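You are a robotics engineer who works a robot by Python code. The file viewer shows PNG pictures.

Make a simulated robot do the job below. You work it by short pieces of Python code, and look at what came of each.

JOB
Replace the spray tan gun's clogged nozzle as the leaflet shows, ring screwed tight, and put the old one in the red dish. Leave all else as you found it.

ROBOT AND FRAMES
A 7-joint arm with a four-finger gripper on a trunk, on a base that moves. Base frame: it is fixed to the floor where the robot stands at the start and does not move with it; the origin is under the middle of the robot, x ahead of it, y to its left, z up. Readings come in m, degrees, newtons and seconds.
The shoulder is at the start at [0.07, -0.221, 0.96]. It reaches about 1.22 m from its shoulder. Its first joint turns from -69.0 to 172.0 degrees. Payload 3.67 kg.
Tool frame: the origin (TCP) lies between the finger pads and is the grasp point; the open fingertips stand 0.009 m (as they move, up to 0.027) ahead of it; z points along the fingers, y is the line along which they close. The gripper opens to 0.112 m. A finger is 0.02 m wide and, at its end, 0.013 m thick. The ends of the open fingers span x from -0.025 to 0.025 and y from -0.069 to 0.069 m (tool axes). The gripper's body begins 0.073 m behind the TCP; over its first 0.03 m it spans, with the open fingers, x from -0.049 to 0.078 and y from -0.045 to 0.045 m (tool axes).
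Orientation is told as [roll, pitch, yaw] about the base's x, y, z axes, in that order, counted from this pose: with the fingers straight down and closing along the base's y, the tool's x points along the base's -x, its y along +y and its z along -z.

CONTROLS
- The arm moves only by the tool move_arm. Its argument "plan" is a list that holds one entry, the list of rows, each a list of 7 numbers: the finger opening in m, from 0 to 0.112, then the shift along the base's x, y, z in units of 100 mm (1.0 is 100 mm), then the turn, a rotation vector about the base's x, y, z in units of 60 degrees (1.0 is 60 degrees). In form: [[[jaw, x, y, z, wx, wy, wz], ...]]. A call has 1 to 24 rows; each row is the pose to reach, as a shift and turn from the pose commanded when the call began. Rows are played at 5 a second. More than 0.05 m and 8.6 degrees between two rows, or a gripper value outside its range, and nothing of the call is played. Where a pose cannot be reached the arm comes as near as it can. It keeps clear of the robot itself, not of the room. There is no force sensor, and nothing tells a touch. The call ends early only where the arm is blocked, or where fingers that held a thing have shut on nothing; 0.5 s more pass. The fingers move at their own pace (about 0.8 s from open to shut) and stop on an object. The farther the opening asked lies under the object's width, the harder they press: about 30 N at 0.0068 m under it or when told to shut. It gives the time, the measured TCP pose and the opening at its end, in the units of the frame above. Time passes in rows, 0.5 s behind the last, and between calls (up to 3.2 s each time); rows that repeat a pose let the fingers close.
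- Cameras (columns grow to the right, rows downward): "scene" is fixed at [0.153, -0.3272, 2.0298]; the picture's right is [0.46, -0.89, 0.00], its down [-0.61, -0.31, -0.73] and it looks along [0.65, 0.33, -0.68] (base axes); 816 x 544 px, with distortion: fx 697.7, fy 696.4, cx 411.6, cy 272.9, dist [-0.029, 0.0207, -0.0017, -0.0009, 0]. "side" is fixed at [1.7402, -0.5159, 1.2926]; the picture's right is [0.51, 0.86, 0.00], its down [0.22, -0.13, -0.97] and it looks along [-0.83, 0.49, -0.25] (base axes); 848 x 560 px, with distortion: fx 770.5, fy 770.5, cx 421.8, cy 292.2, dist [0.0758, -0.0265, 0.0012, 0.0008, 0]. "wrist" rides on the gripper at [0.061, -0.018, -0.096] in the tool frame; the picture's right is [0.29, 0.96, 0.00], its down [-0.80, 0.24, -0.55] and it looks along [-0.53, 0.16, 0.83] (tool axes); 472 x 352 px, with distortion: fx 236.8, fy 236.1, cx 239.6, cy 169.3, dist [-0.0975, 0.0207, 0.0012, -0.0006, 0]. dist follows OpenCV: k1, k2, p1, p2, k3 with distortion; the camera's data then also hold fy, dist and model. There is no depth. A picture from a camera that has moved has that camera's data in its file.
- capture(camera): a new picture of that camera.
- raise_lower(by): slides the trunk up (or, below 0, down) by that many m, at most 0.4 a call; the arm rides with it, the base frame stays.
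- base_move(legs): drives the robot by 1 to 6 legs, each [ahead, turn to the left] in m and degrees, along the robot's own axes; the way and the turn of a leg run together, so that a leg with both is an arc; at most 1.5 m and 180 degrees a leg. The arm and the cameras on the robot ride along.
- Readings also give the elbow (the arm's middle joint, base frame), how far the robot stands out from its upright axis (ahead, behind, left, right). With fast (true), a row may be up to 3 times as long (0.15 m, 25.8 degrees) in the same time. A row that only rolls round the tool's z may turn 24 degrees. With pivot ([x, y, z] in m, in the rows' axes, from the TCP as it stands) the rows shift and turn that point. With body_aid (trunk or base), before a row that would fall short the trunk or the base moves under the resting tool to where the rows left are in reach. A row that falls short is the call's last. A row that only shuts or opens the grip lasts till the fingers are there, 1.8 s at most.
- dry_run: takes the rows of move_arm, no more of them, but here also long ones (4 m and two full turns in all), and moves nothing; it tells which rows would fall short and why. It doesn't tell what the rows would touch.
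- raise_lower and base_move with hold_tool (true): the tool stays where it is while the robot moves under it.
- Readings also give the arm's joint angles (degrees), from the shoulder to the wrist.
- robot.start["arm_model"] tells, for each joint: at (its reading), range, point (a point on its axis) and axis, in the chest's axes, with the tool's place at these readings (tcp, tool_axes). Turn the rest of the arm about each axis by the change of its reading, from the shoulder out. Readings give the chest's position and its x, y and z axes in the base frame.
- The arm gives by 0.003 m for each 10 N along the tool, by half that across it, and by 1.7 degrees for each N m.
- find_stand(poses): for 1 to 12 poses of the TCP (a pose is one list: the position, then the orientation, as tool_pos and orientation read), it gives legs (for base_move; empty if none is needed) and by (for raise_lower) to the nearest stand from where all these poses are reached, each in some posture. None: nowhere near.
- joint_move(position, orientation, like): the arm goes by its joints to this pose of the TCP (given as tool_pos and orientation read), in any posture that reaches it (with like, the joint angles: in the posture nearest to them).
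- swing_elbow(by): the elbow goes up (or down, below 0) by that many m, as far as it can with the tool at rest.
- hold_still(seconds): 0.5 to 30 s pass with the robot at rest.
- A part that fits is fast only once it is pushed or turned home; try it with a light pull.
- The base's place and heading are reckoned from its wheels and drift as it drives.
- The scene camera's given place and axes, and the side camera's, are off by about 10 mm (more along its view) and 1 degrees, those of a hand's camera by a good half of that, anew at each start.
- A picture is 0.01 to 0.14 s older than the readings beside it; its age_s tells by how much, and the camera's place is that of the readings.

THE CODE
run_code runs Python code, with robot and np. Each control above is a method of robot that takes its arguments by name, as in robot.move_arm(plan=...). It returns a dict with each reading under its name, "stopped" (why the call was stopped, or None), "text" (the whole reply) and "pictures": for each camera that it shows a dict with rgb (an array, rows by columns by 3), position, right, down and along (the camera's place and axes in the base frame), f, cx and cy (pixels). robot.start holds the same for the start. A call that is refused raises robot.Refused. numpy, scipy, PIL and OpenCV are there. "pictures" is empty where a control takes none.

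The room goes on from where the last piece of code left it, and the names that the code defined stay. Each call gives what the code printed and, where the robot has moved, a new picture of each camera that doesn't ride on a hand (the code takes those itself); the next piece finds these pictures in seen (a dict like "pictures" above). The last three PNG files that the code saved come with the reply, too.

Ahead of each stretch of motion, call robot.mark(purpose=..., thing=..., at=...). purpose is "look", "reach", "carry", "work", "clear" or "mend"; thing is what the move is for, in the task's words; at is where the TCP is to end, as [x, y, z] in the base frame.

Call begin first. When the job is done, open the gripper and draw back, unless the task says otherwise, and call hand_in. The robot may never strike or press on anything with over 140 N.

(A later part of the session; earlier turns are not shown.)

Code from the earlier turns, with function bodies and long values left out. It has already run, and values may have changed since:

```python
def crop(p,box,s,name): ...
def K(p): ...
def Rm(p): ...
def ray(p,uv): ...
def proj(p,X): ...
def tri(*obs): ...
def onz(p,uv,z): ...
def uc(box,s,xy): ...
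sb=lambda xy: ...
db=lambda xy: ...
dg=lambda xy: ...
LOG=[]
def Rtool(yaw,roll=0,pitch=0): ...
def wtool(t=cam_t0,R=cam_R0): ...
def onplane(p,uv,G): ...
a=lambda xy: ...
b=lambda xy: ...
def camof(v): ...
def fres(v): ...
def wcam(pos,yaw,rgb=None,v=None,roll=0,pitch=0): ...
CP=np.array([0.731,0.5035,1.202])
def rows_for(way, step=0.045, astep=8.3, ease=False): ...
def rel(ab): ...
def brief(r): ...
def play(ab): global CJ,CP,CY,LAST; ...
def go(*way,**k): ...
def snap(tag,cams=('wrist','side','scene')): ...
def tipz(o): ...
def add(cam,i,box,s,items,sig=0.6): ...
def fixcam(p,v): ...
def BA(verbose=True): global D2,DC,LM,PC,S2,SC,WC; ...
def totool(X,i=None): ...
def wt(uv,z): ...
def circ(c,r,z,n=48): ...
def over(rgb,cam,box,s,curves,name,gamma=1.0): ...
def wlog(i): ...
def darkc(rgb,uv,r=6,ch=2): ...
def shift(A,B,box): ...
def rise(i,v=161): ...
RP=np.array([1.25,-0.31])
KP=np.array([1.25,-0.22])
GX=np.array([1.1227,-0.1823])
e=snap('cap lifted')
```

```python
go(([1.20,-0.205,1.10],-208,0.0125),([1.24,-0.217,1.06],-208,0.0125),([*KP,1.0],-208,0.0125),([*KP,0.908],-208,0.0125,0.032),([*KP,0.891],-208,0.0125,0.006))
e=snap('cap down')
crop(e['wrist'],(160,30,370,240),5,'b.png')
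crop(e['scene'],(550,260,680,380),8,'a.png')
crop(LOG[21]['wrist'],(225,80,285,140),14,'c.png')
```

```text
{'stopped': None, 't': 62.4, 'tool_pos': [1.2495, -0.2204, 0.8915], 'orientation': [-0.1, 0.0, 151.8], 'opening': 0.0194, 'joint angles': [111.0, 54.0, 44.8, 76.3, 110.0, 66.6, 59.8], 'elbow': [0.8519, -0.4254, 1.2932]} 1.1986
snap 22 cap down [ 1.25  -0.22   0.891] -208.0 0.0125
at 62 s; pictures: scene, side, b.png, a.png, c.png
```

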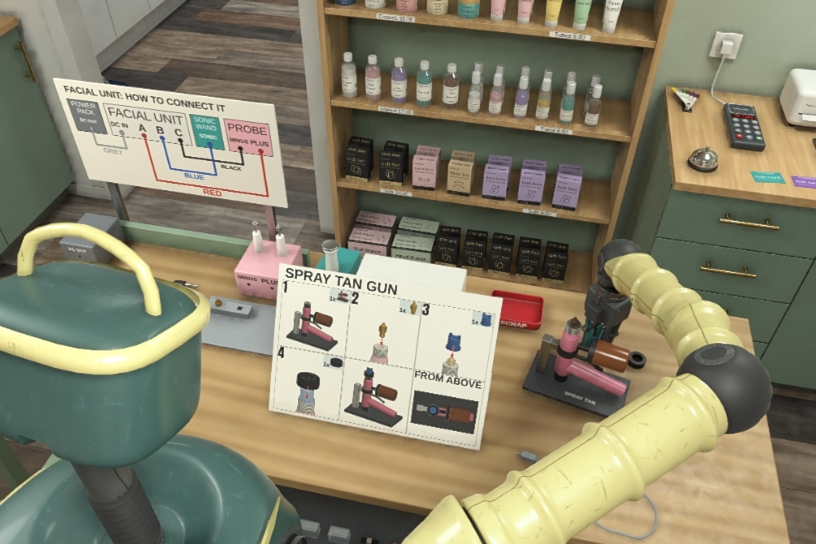

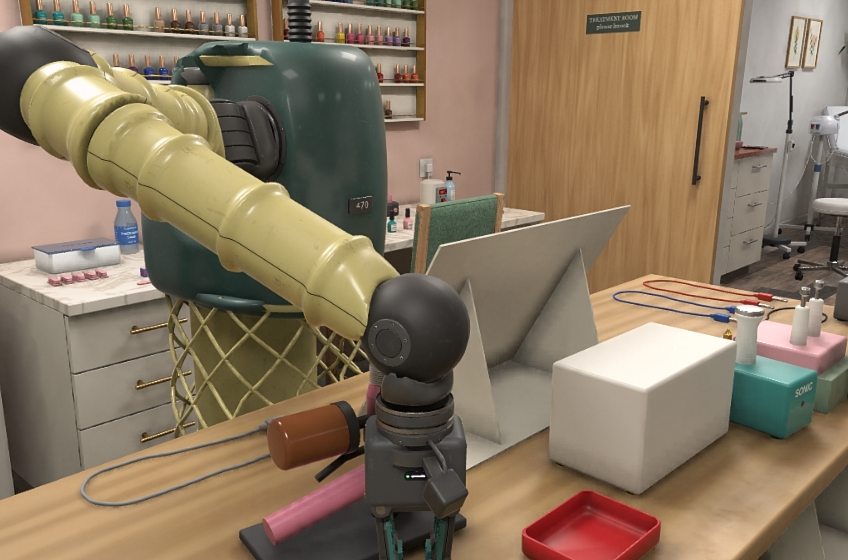

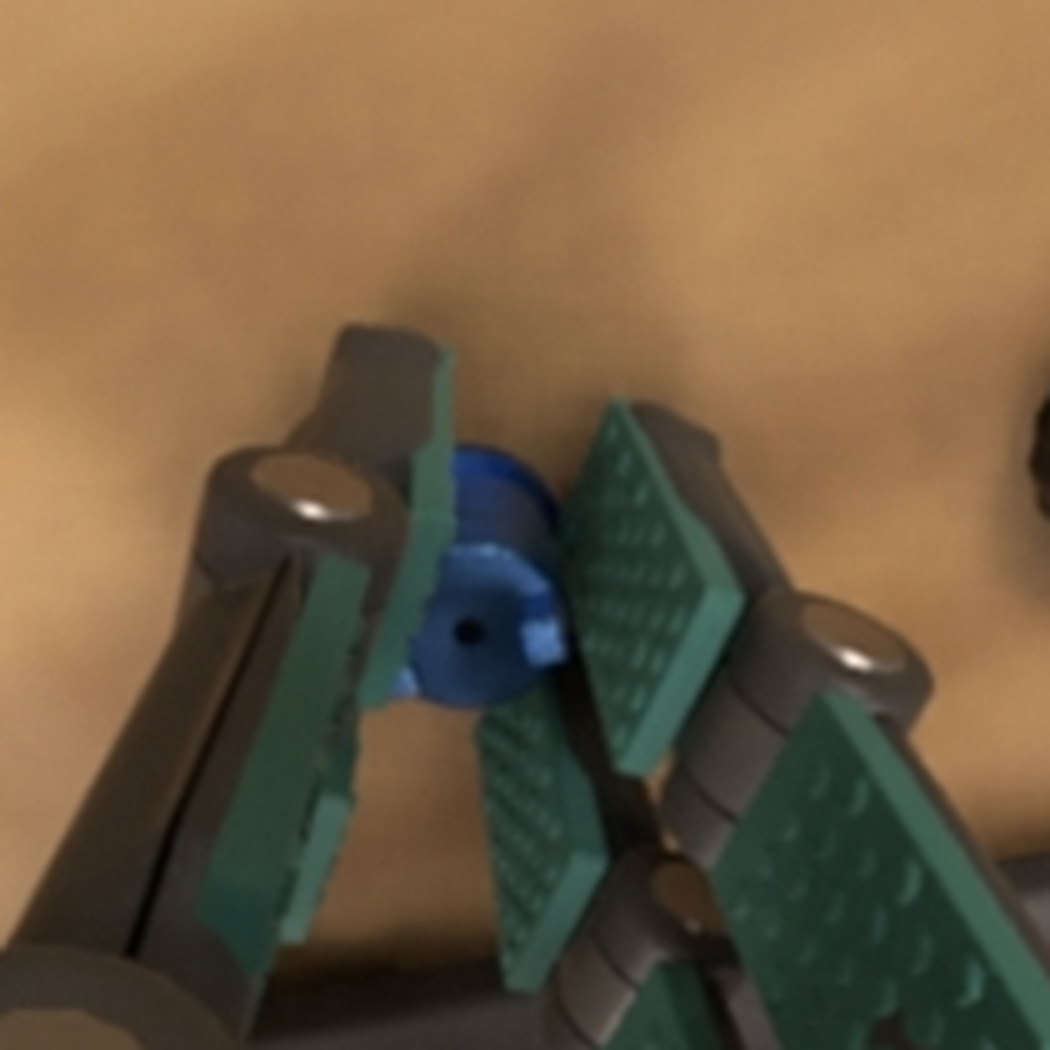

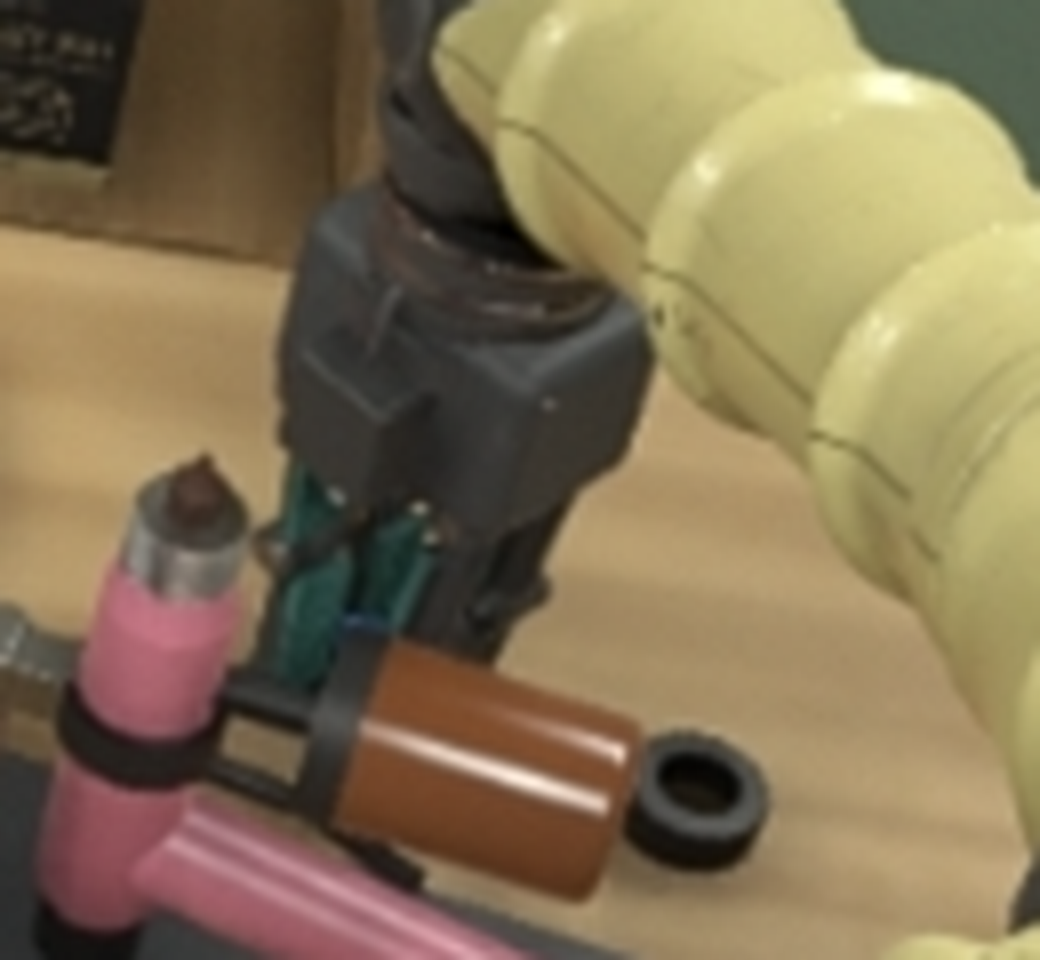

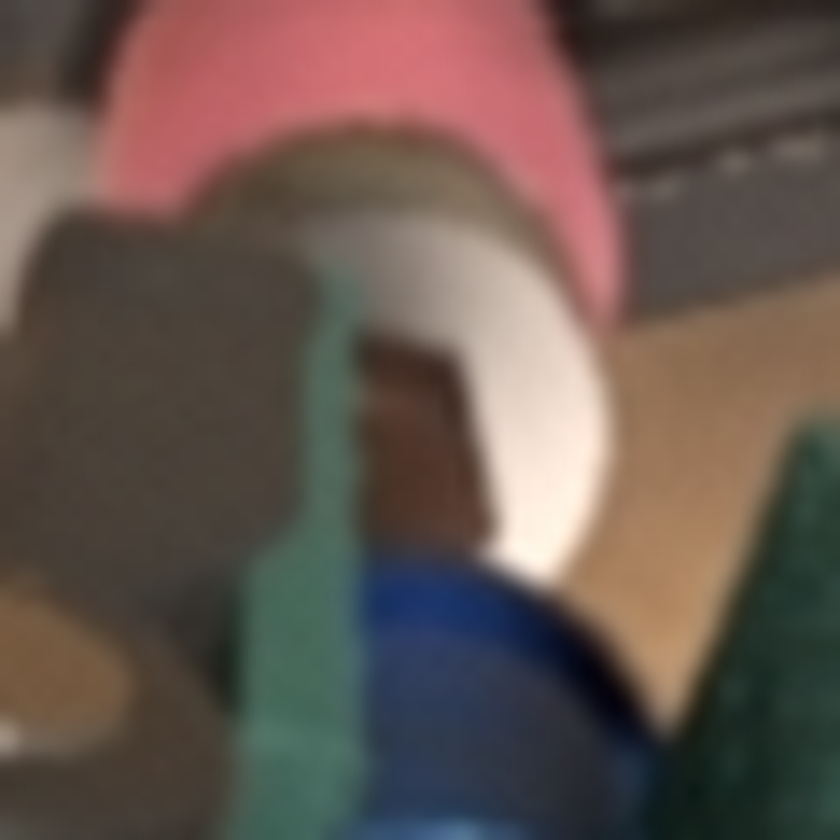

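```python
robot.mark(purpose='clear',thing="air cap",at=[*KP,0.94])
go(([*KP,0.891],-208,0.04),([*KP,0.94],-208,0.04,0.025))
e=snap('cap left'); crop(e['wrist'],(160,30,370,240),4,'a.png')
robot.mark(purpose='reach',thing="clogged nozzle",at=[*GX,1.062])
go(([1.243,-0.218,1.03],-208,0.03),([1.205,-0.207,1.09],-208,0.03),([1.145,-0.189,1.108],-208,0.03),([*GX,1.095],-208,0.03),([*GX,1.062],-208,0.03,0.012))
e=snap('at old')
crop(e['wrist'],(200,80,310,190),9,'b.png')
crop(e['side'],(340,310,430,400),12,'c.png')
```

```text
{'stopped': None, 't': 63.7, 'tool_pos': [1.2502, -0.2183, 0.9397], 'orientation': [-0.1, 0.0, 151.9], 'opening': 0.0406, 'joint angles': [114.8, 54.5, 45.0, 77.0, 110.4, 70.3, 59.9], 'elbow': [0.8414, -0.4282, 1.3097]} 1.1985
snap 23 cap left [ 1.25 -0.22  0.94] -208.0 0.04
{'stopped': None, 't': 66.2, 'tool_pos': [1.1238, -0.1824, 1.0623], 'orientation': [-0.1, 0.0, 151.8], 'opening': 0.03, 'joint angles': [131.7, 63.0, 44.5, 99.3, 106.6, 80.5, 74.2], 'elbow': [0.7679, -0.5002, 1.3517]} 1.2008
snap 24 at old [ 1.1227 -0.1823  1.062 ] -208.0 0.03
at 66 s; pictures: scene, side, a.png, b.png, c.png
```

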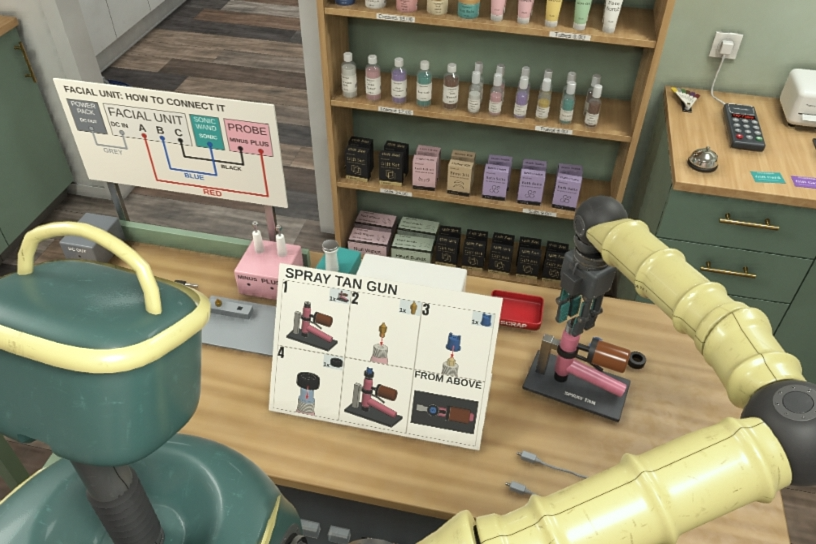

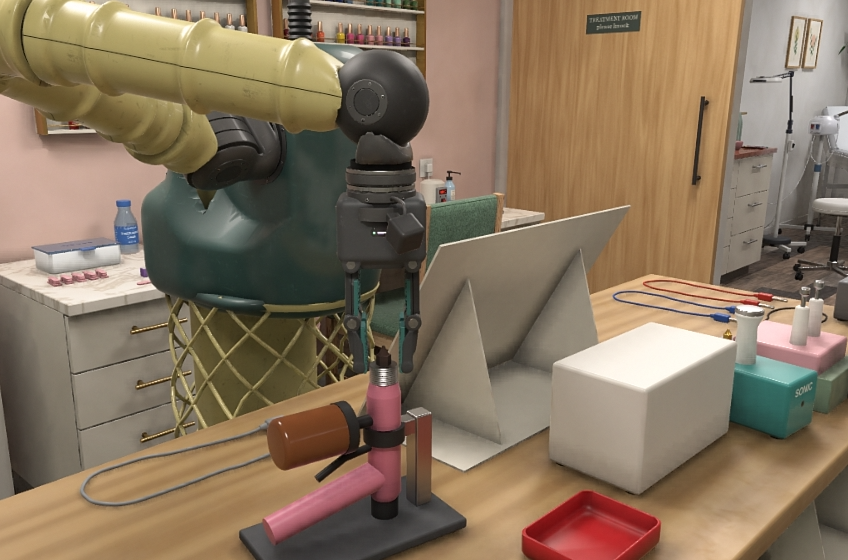

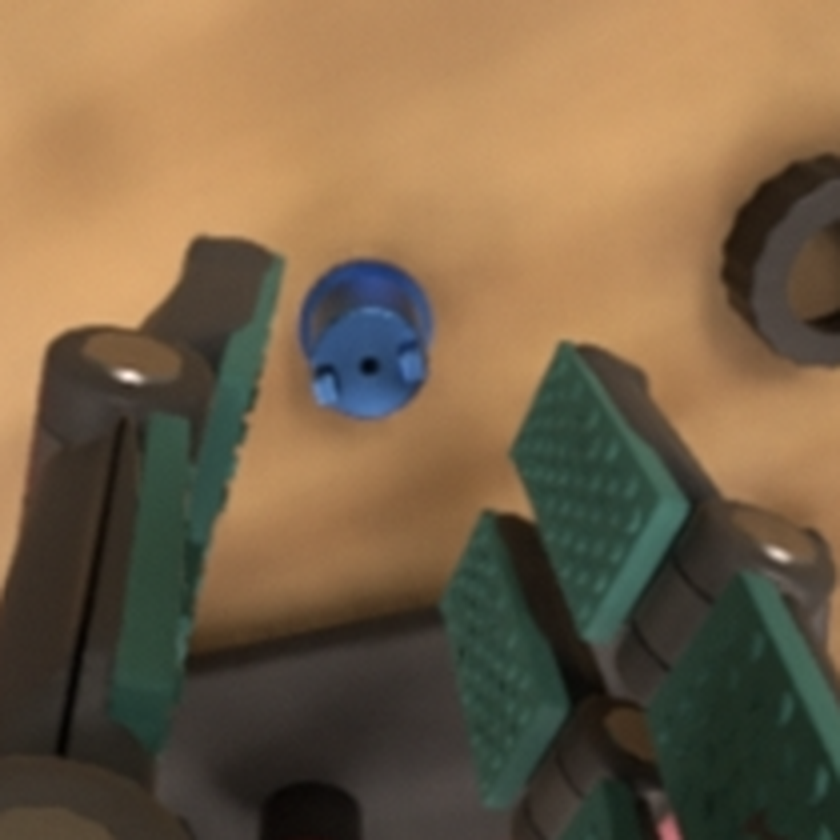

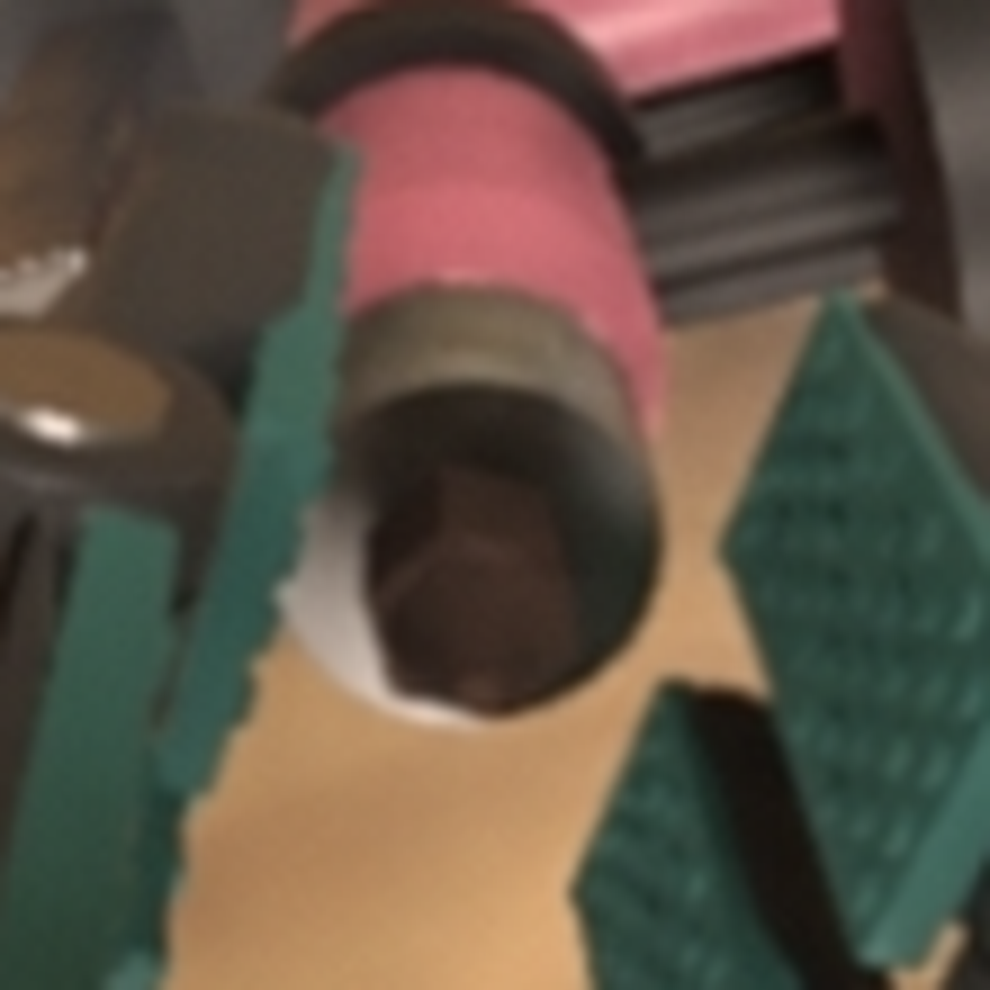

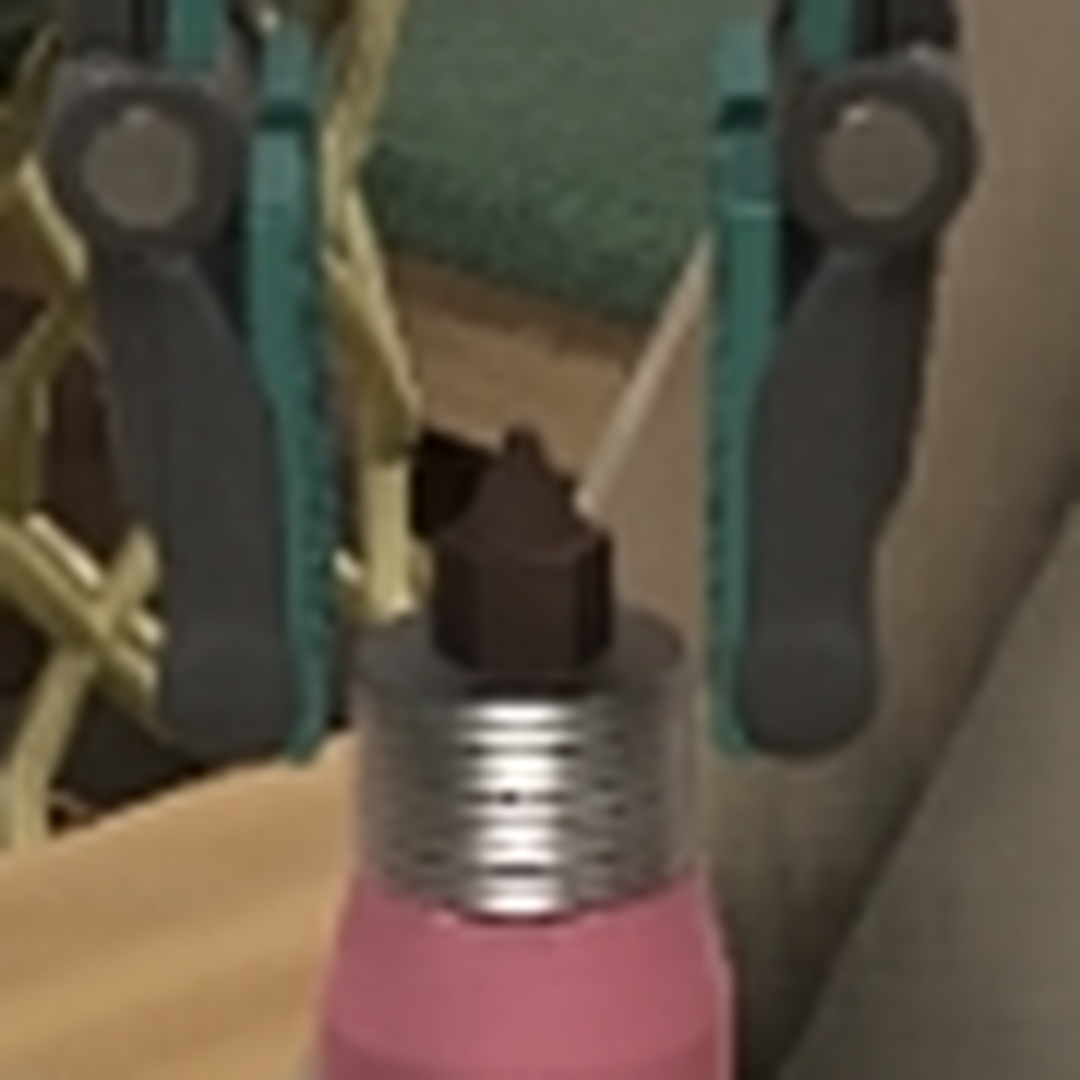

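```python
def hexa(c,R,z,a0,n=6):
    v=np.array([[c[0]+R*np.cos(np.radians(a0+60*k)),c[1]+R*np.sin(np.radians(a0+60*k)),z] for k in range(7)])
    return np.vstack([np.linspace(v[k],v[k+1],n,endpoint=False) for k in range(6)])
def tips(i):
    c=LOG[i]['cmd'];o=LOG[i]['r']['opening']; return np.array([c[0]+Rtool(c[1])@np.array([x,s*o/2,tipz(o)]) for s in(1,-1) for x in(.025,.005,-.005,-.025)])
c=CP
cv=[circ(c,0.0135,1.034),hexa(c,0.0072,1.034,3.6),hexa(c,0.0072,1.0435,3.6),np.array([[c[0],c[1],1.052]]),tips(24)]
over(e['wrist']['rgb'],wlog(24),(215,90,300,185),11,cv,'a.png',0.55)
over(e['side']['rgb'],D2,(350,335,420,395),14,cv,'b.png',0.6)
```

```text
at 66 s; pictures: a.png, b.png
```

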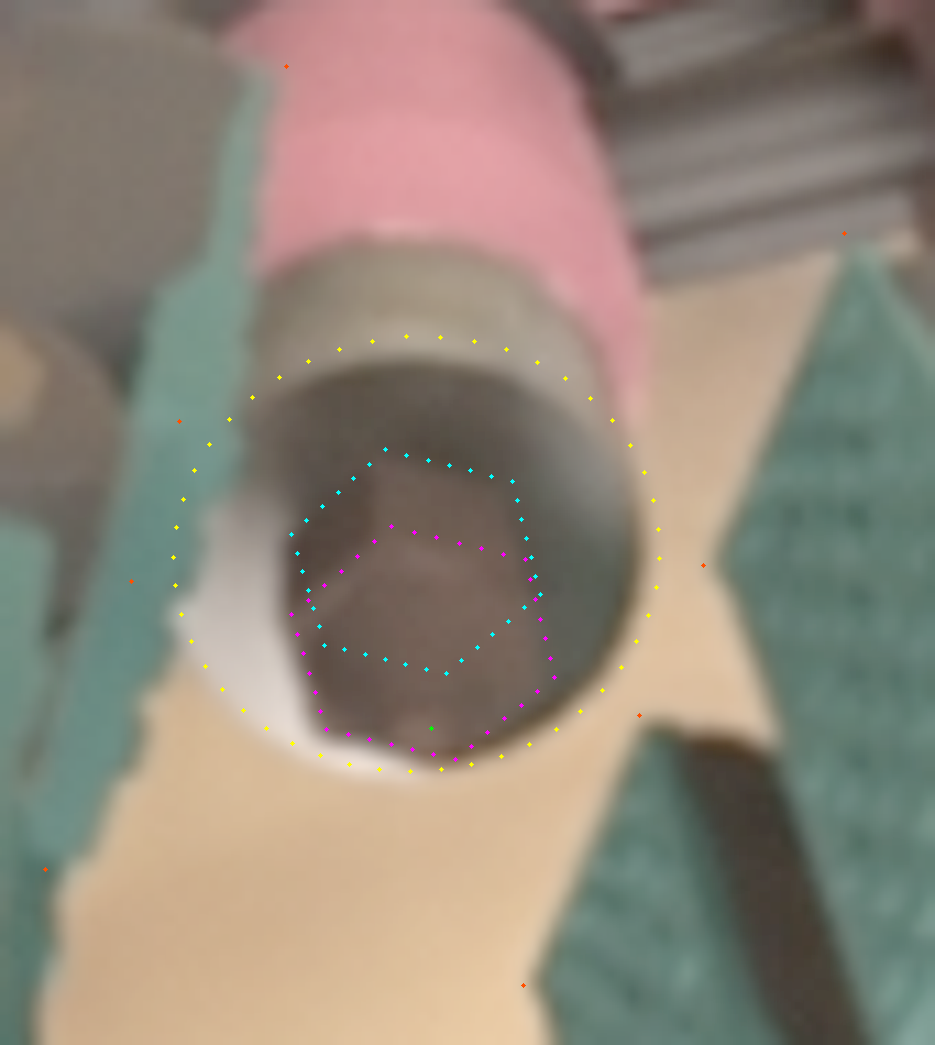

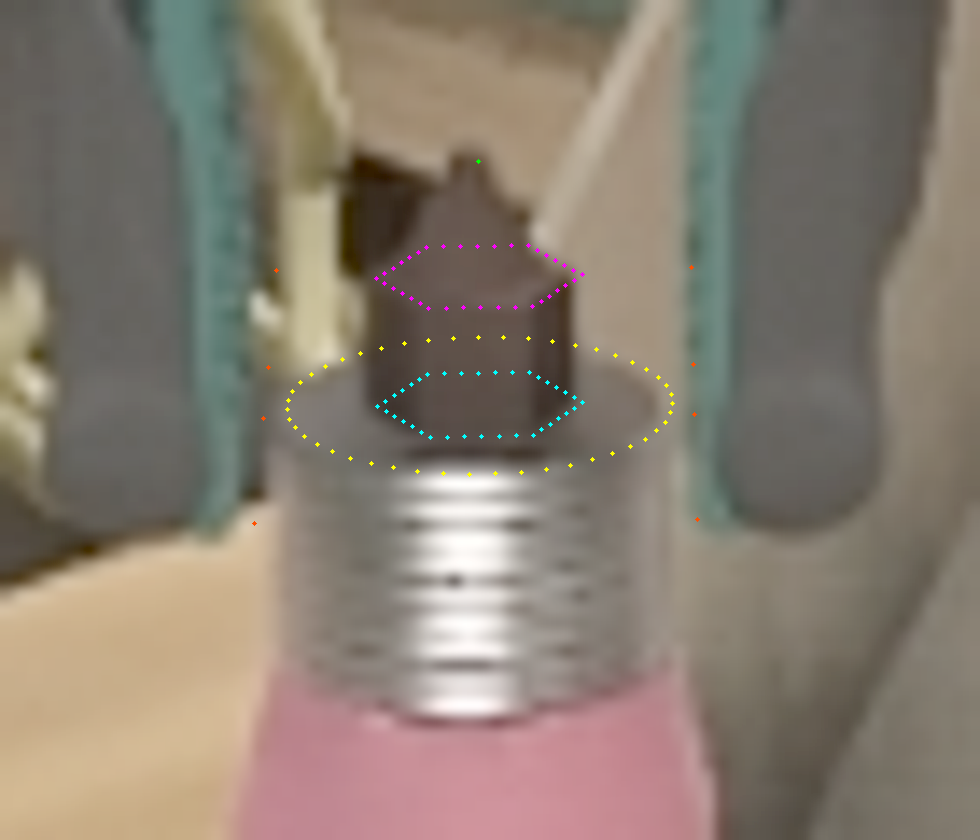

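```python
GX=np.array([1.1224,-0.1821])
go(([*GX,1.0628],-208,0.02),([*GX,1.0628],-208,0.0))
e=snap('old gripped'); crop(e['side'],(340,310,430,400),9,'a.png')
robot.mark(purpose='work',thing="clogged nozzle",at=[*GX,1.067])
go(([*GX,1.067],-208,0.0,0.0022))
e=snap('old pulled')
print(shift(LOG[25]['side']['rgb'],LOG[26]['side']['rgb'],(352,158,410,188)))
crop(e['wrist'],(200,80,310,190),9,'b.png')
crop(e['side'],(340,310,430,400),9,'c.png')
```

```text
{'stopped': None, 't': 67.2, 'tool_pos': [1.1232, -0.1827, 1.0629], 'orientation': [-0.3, -0.2, 151.9], 'opening': 0.0074, 'joint angles': [131.8, 63.0, 44.6, 99.2, 106.7, 80.6, 74.2], 'elbow': [0.7679, -0.5002, 1.3517]} 1.2008
snap 25 old gripped [ 1.1224 -0.1821  1.0628] -208.0 0.0
{'stopped': None, 't': 67.9, 'tool_pos': [1.1231, -0.183, 1.0662], 'orientation': [-0.3, -0.2, 151.9], 'opening': 0.0074, 'joint angles': [132.0, 63.1, 44.6, 99.3, 106.8, 80.8, 74.2], 'elbow': [0.77, -0.5038, 1.3538]} 1.2008
snap 26 old pulled [ 1.1224 -0.1821  1.067 ] -208.0 0.0
(array([-0.8938, -3.8494]), 0.953)
at 68 s; pictures: scene, side, a.png, b.png, c.png
```

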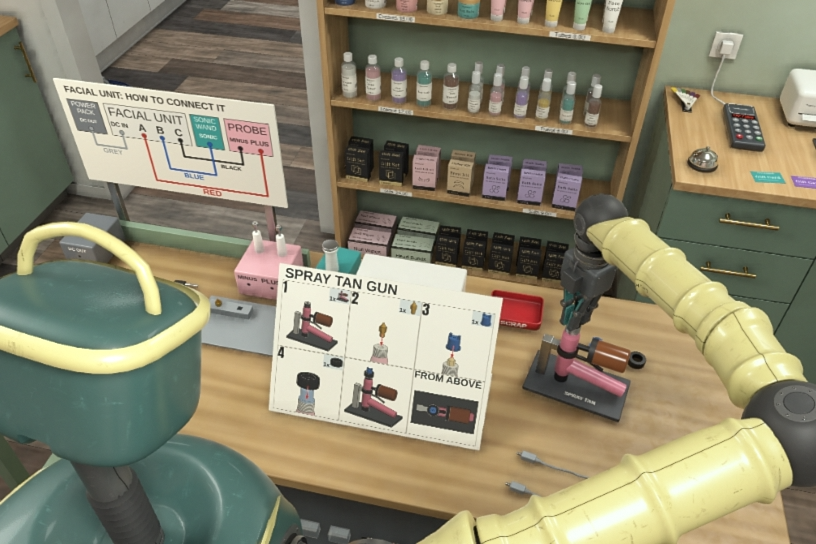

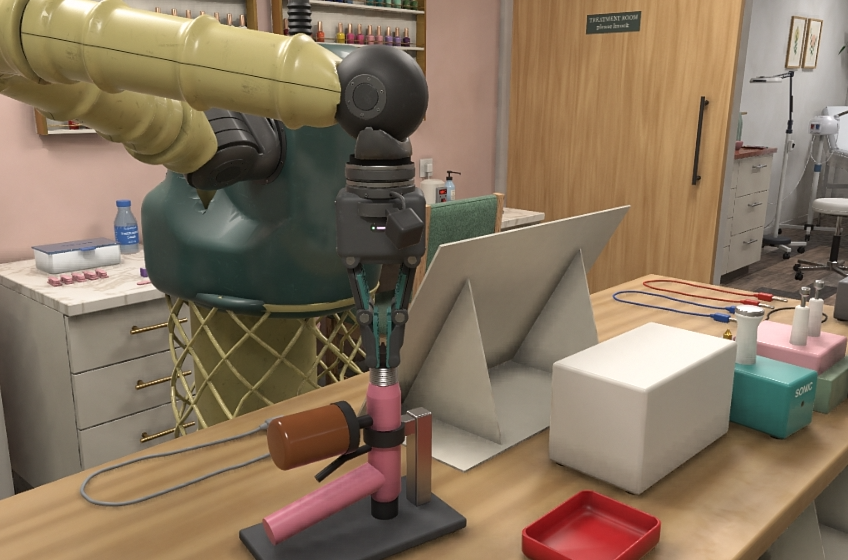

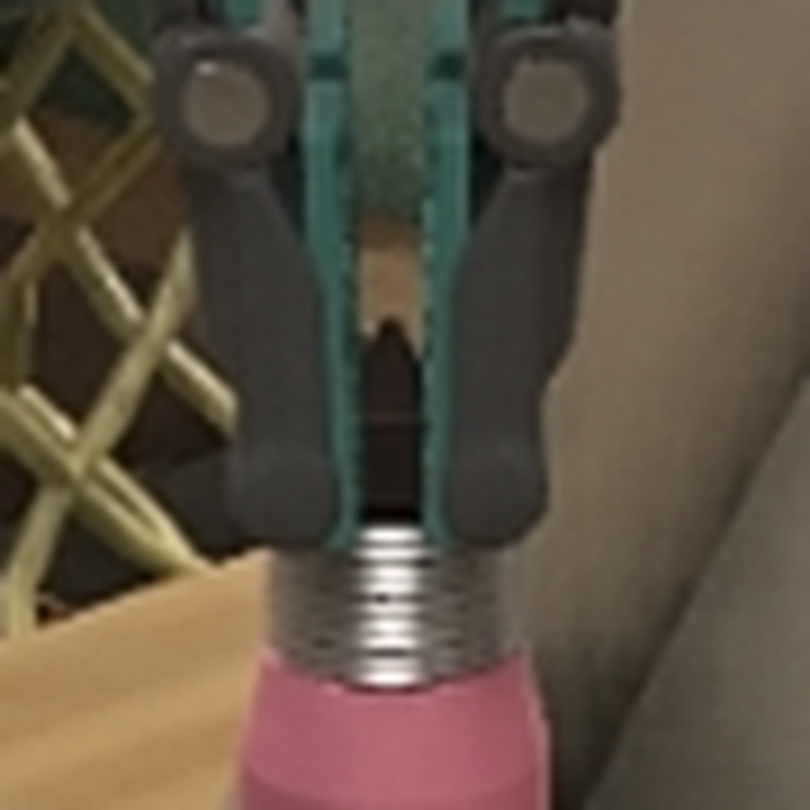

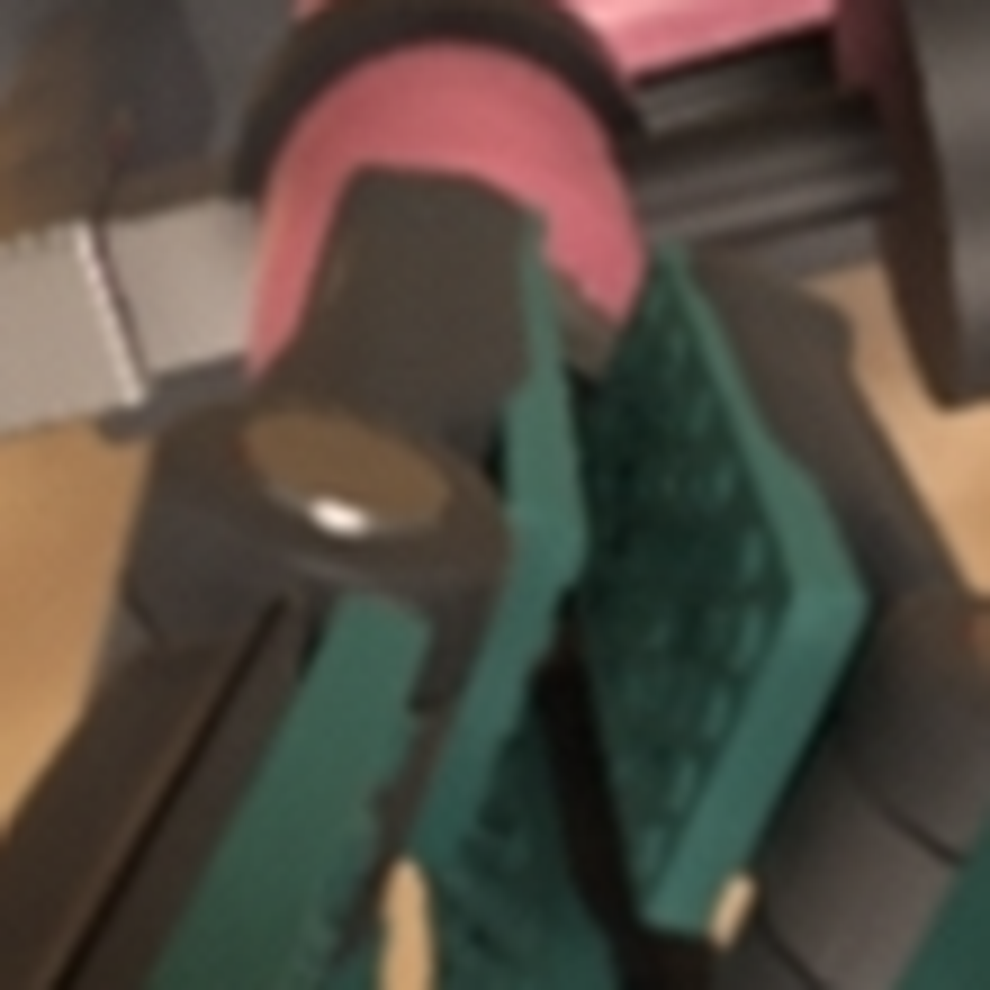

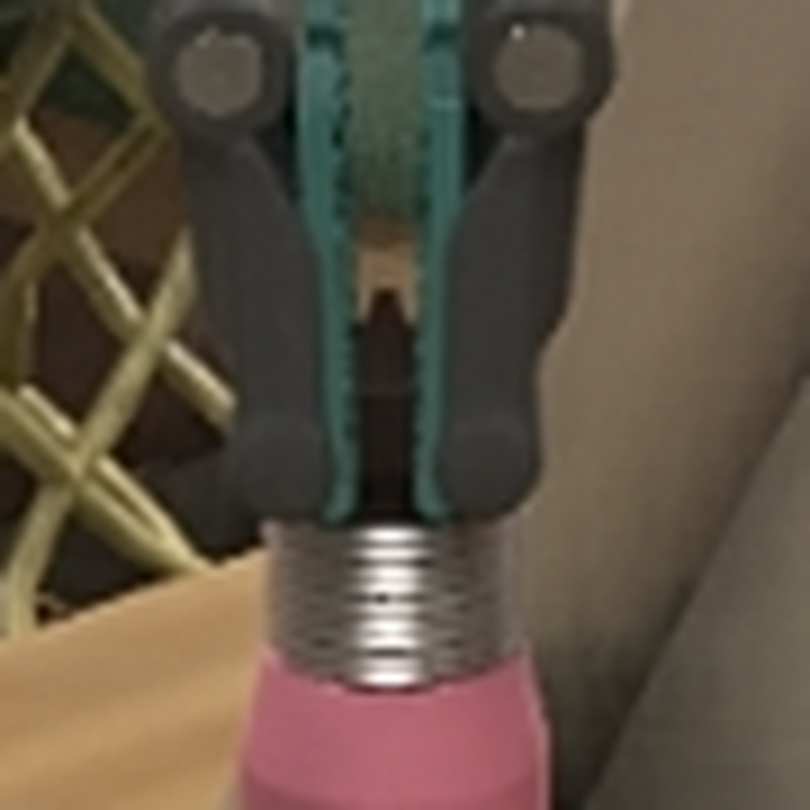

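```python
robot.mark(purpose='work',thing="clogged nozzle",at=[*GX,1.10])
go(([*GX,1.08],-208,0.0,0.005),([*GX,1.10],-208,0.0,0.01))
e=snap('old out')
crop(e['wrist'],(160,30,370,240),5,'b.png')
crop(e['side'],(340,300,430,390),12,'c.png')
crop(e['scene'],(550,280,610,350),14,'a.png')
for xy in [(362,262),(80,63),(378,105)]: print(onz(S2,sb(xy),0.882))
for xy in [(910,452),(1318,420),(1100,333)]: print(onz(D2,db(xy),0.882))
print('white',tri((S2,(466,269)),(D2,(645,390))),onz(D2,(551,361),0.985),onz(D2,(735,342),0.985))
```

```text
{'stopped': None, 't': 69.3, 'tool_pos': [1.124, -0.1809, 1.1009], 'orientation': [-0.3, -0.2, 152.0], 'opening': 0.0074, 'joint angles': [134.1, 62.5, 45.3, 98.2, 108.3, 83.5, 73.7], 'elbow': [0.7657, -0.5005, 1.3638]} 1.2008
snap 27 old out [ 1.1224 -0.1821  1.1   ] -208.0 0.0
[ 1.2353 -0.0948  0.882 ]
[1.282  0.0377 0.882 ]
[ 1.3159 -0.0715  0.882 ]
[ 1.2326 -0.089   0.882 ]
[1.2822 0.0406 0.882 ]
[1.2056 0.0153 0.882 ]
white (array([1.2125, 0.0823, 0.9849]), [0.000654091595690978, 0.0006540915956909562]) [1.0956 0.0521 0.985 ] [1.1525 0.298  0.985 ]
at 69 s; pictures: scene, side, b.png, c.png, a.png
```

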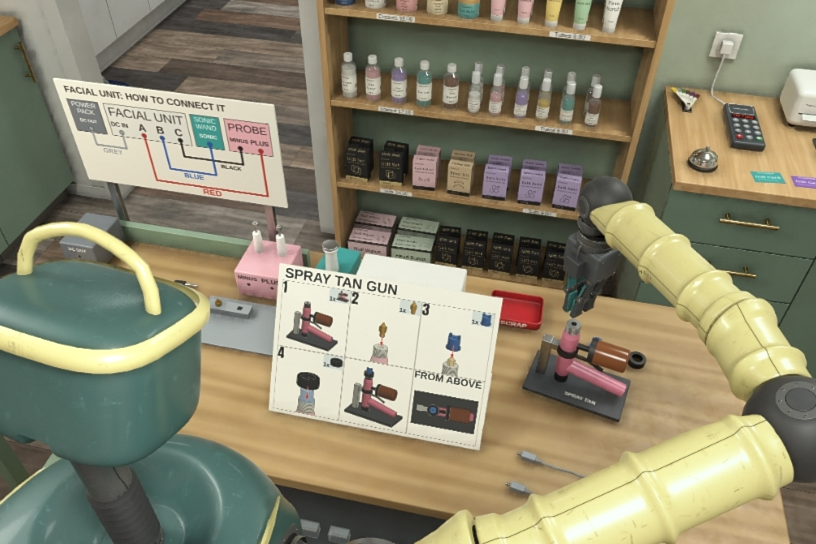

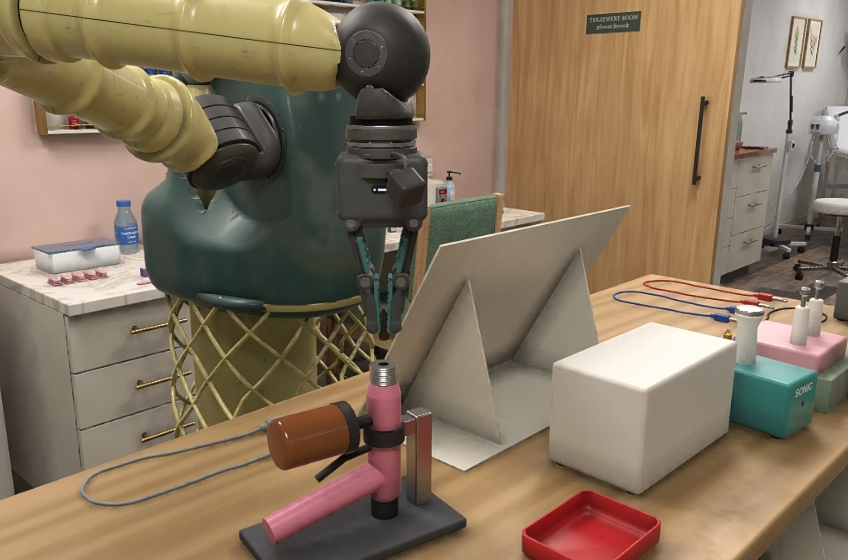

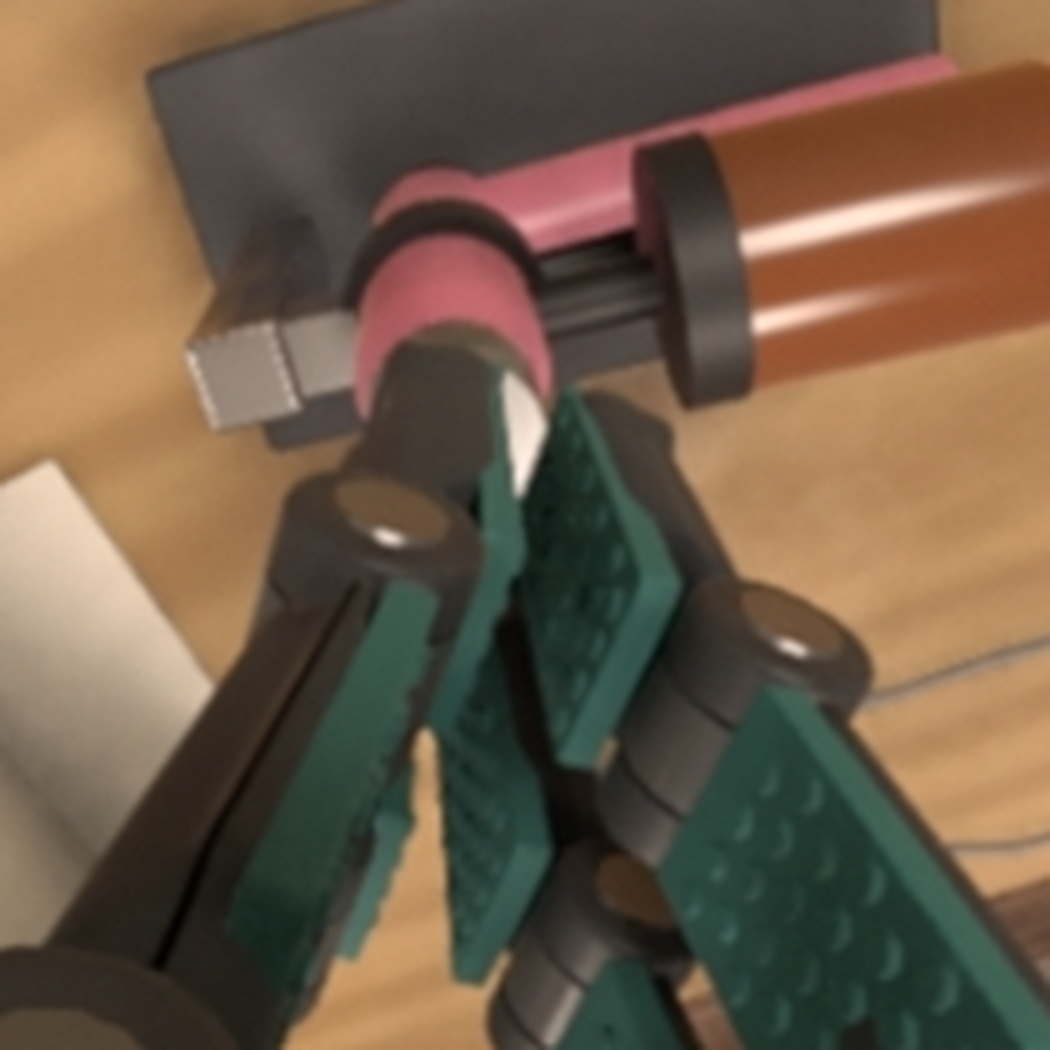

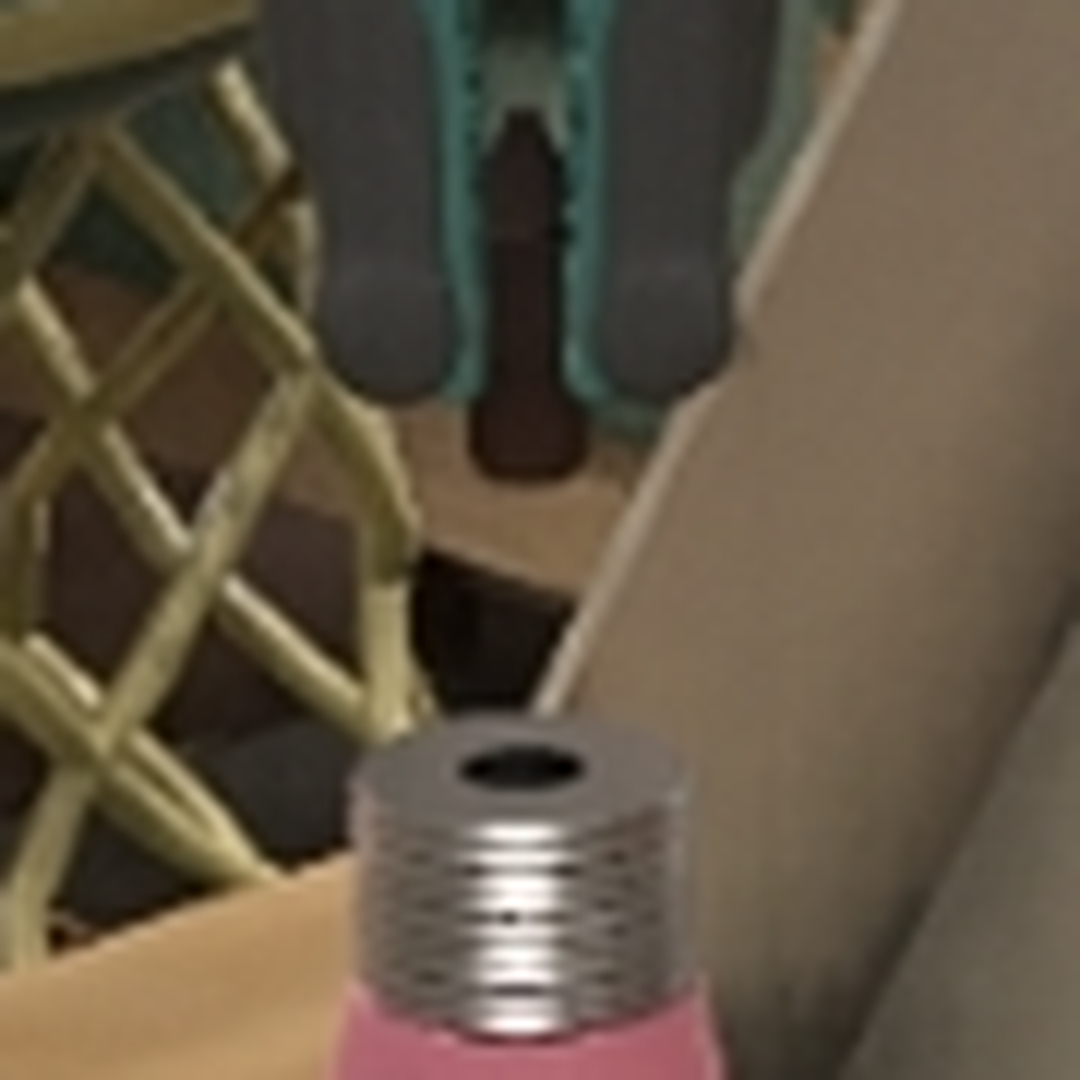

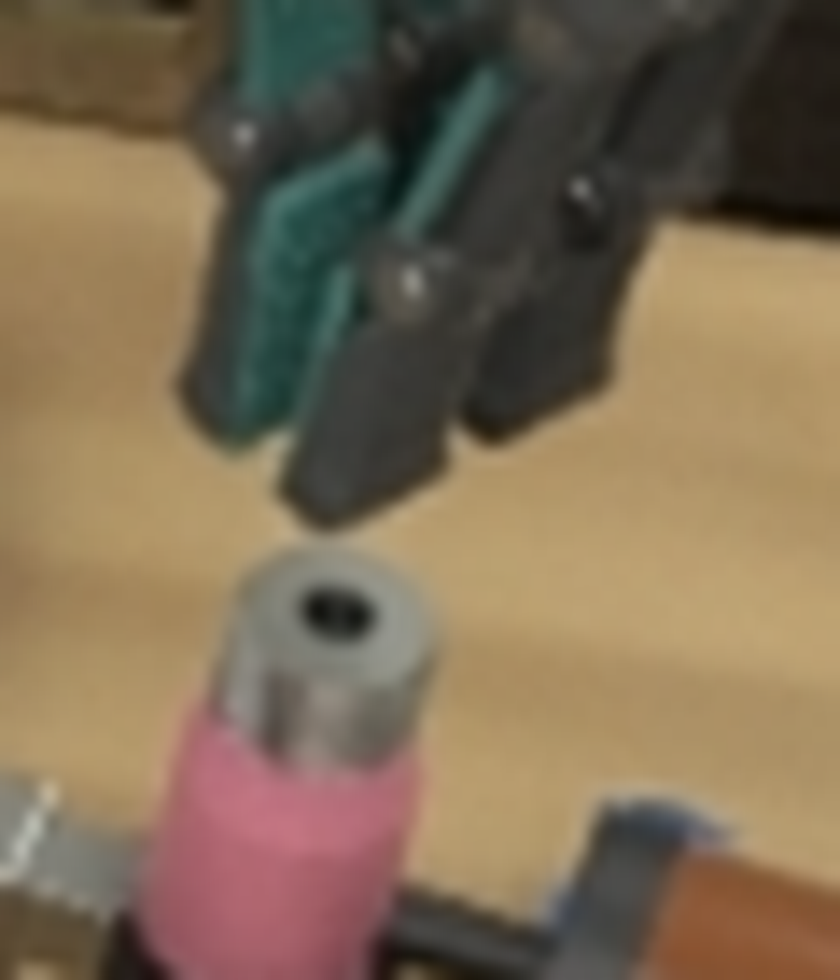

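```python
DP=np.array([1.26,-0.03])
robot.mark(purpose='carry',thing="clogged nozzle",at=[*DP,0.906])
go(([1.215,-0.085,1.085],-195,0.0),([1.25,-0.042,1.04],-186,0.0),([*DP,0.98],-178,0.0),([*DP,0.92],-172,0.0,0.03),([*DP,0.906],-172,0.0,0.007))
e=snap('old in dish')
crop(e['side'],(510,450,680,560),7,'c.png')
crop(e['scene'],(470,250,570,340),10,'a.png')
```

```text
{'stopped': None, 't': 72.2, 'tool_pos': [1.2598, -0.0287, 0.9052], 'orientation': [-0.1, -0.2, -172.1], 'opening': 0.0072, 'joint angles': [106.2, 40.7, 52.0, 73.4, 111.0, 68.4, 35.2], 'elbow': [0.9085, -0.3113, 1.296]} 1.2012
snap 28 old in dish [ 1.26  -0.03   0.906] -172.0 0.0
at 72 s; pictures: scene, side, c.png, a.png
```

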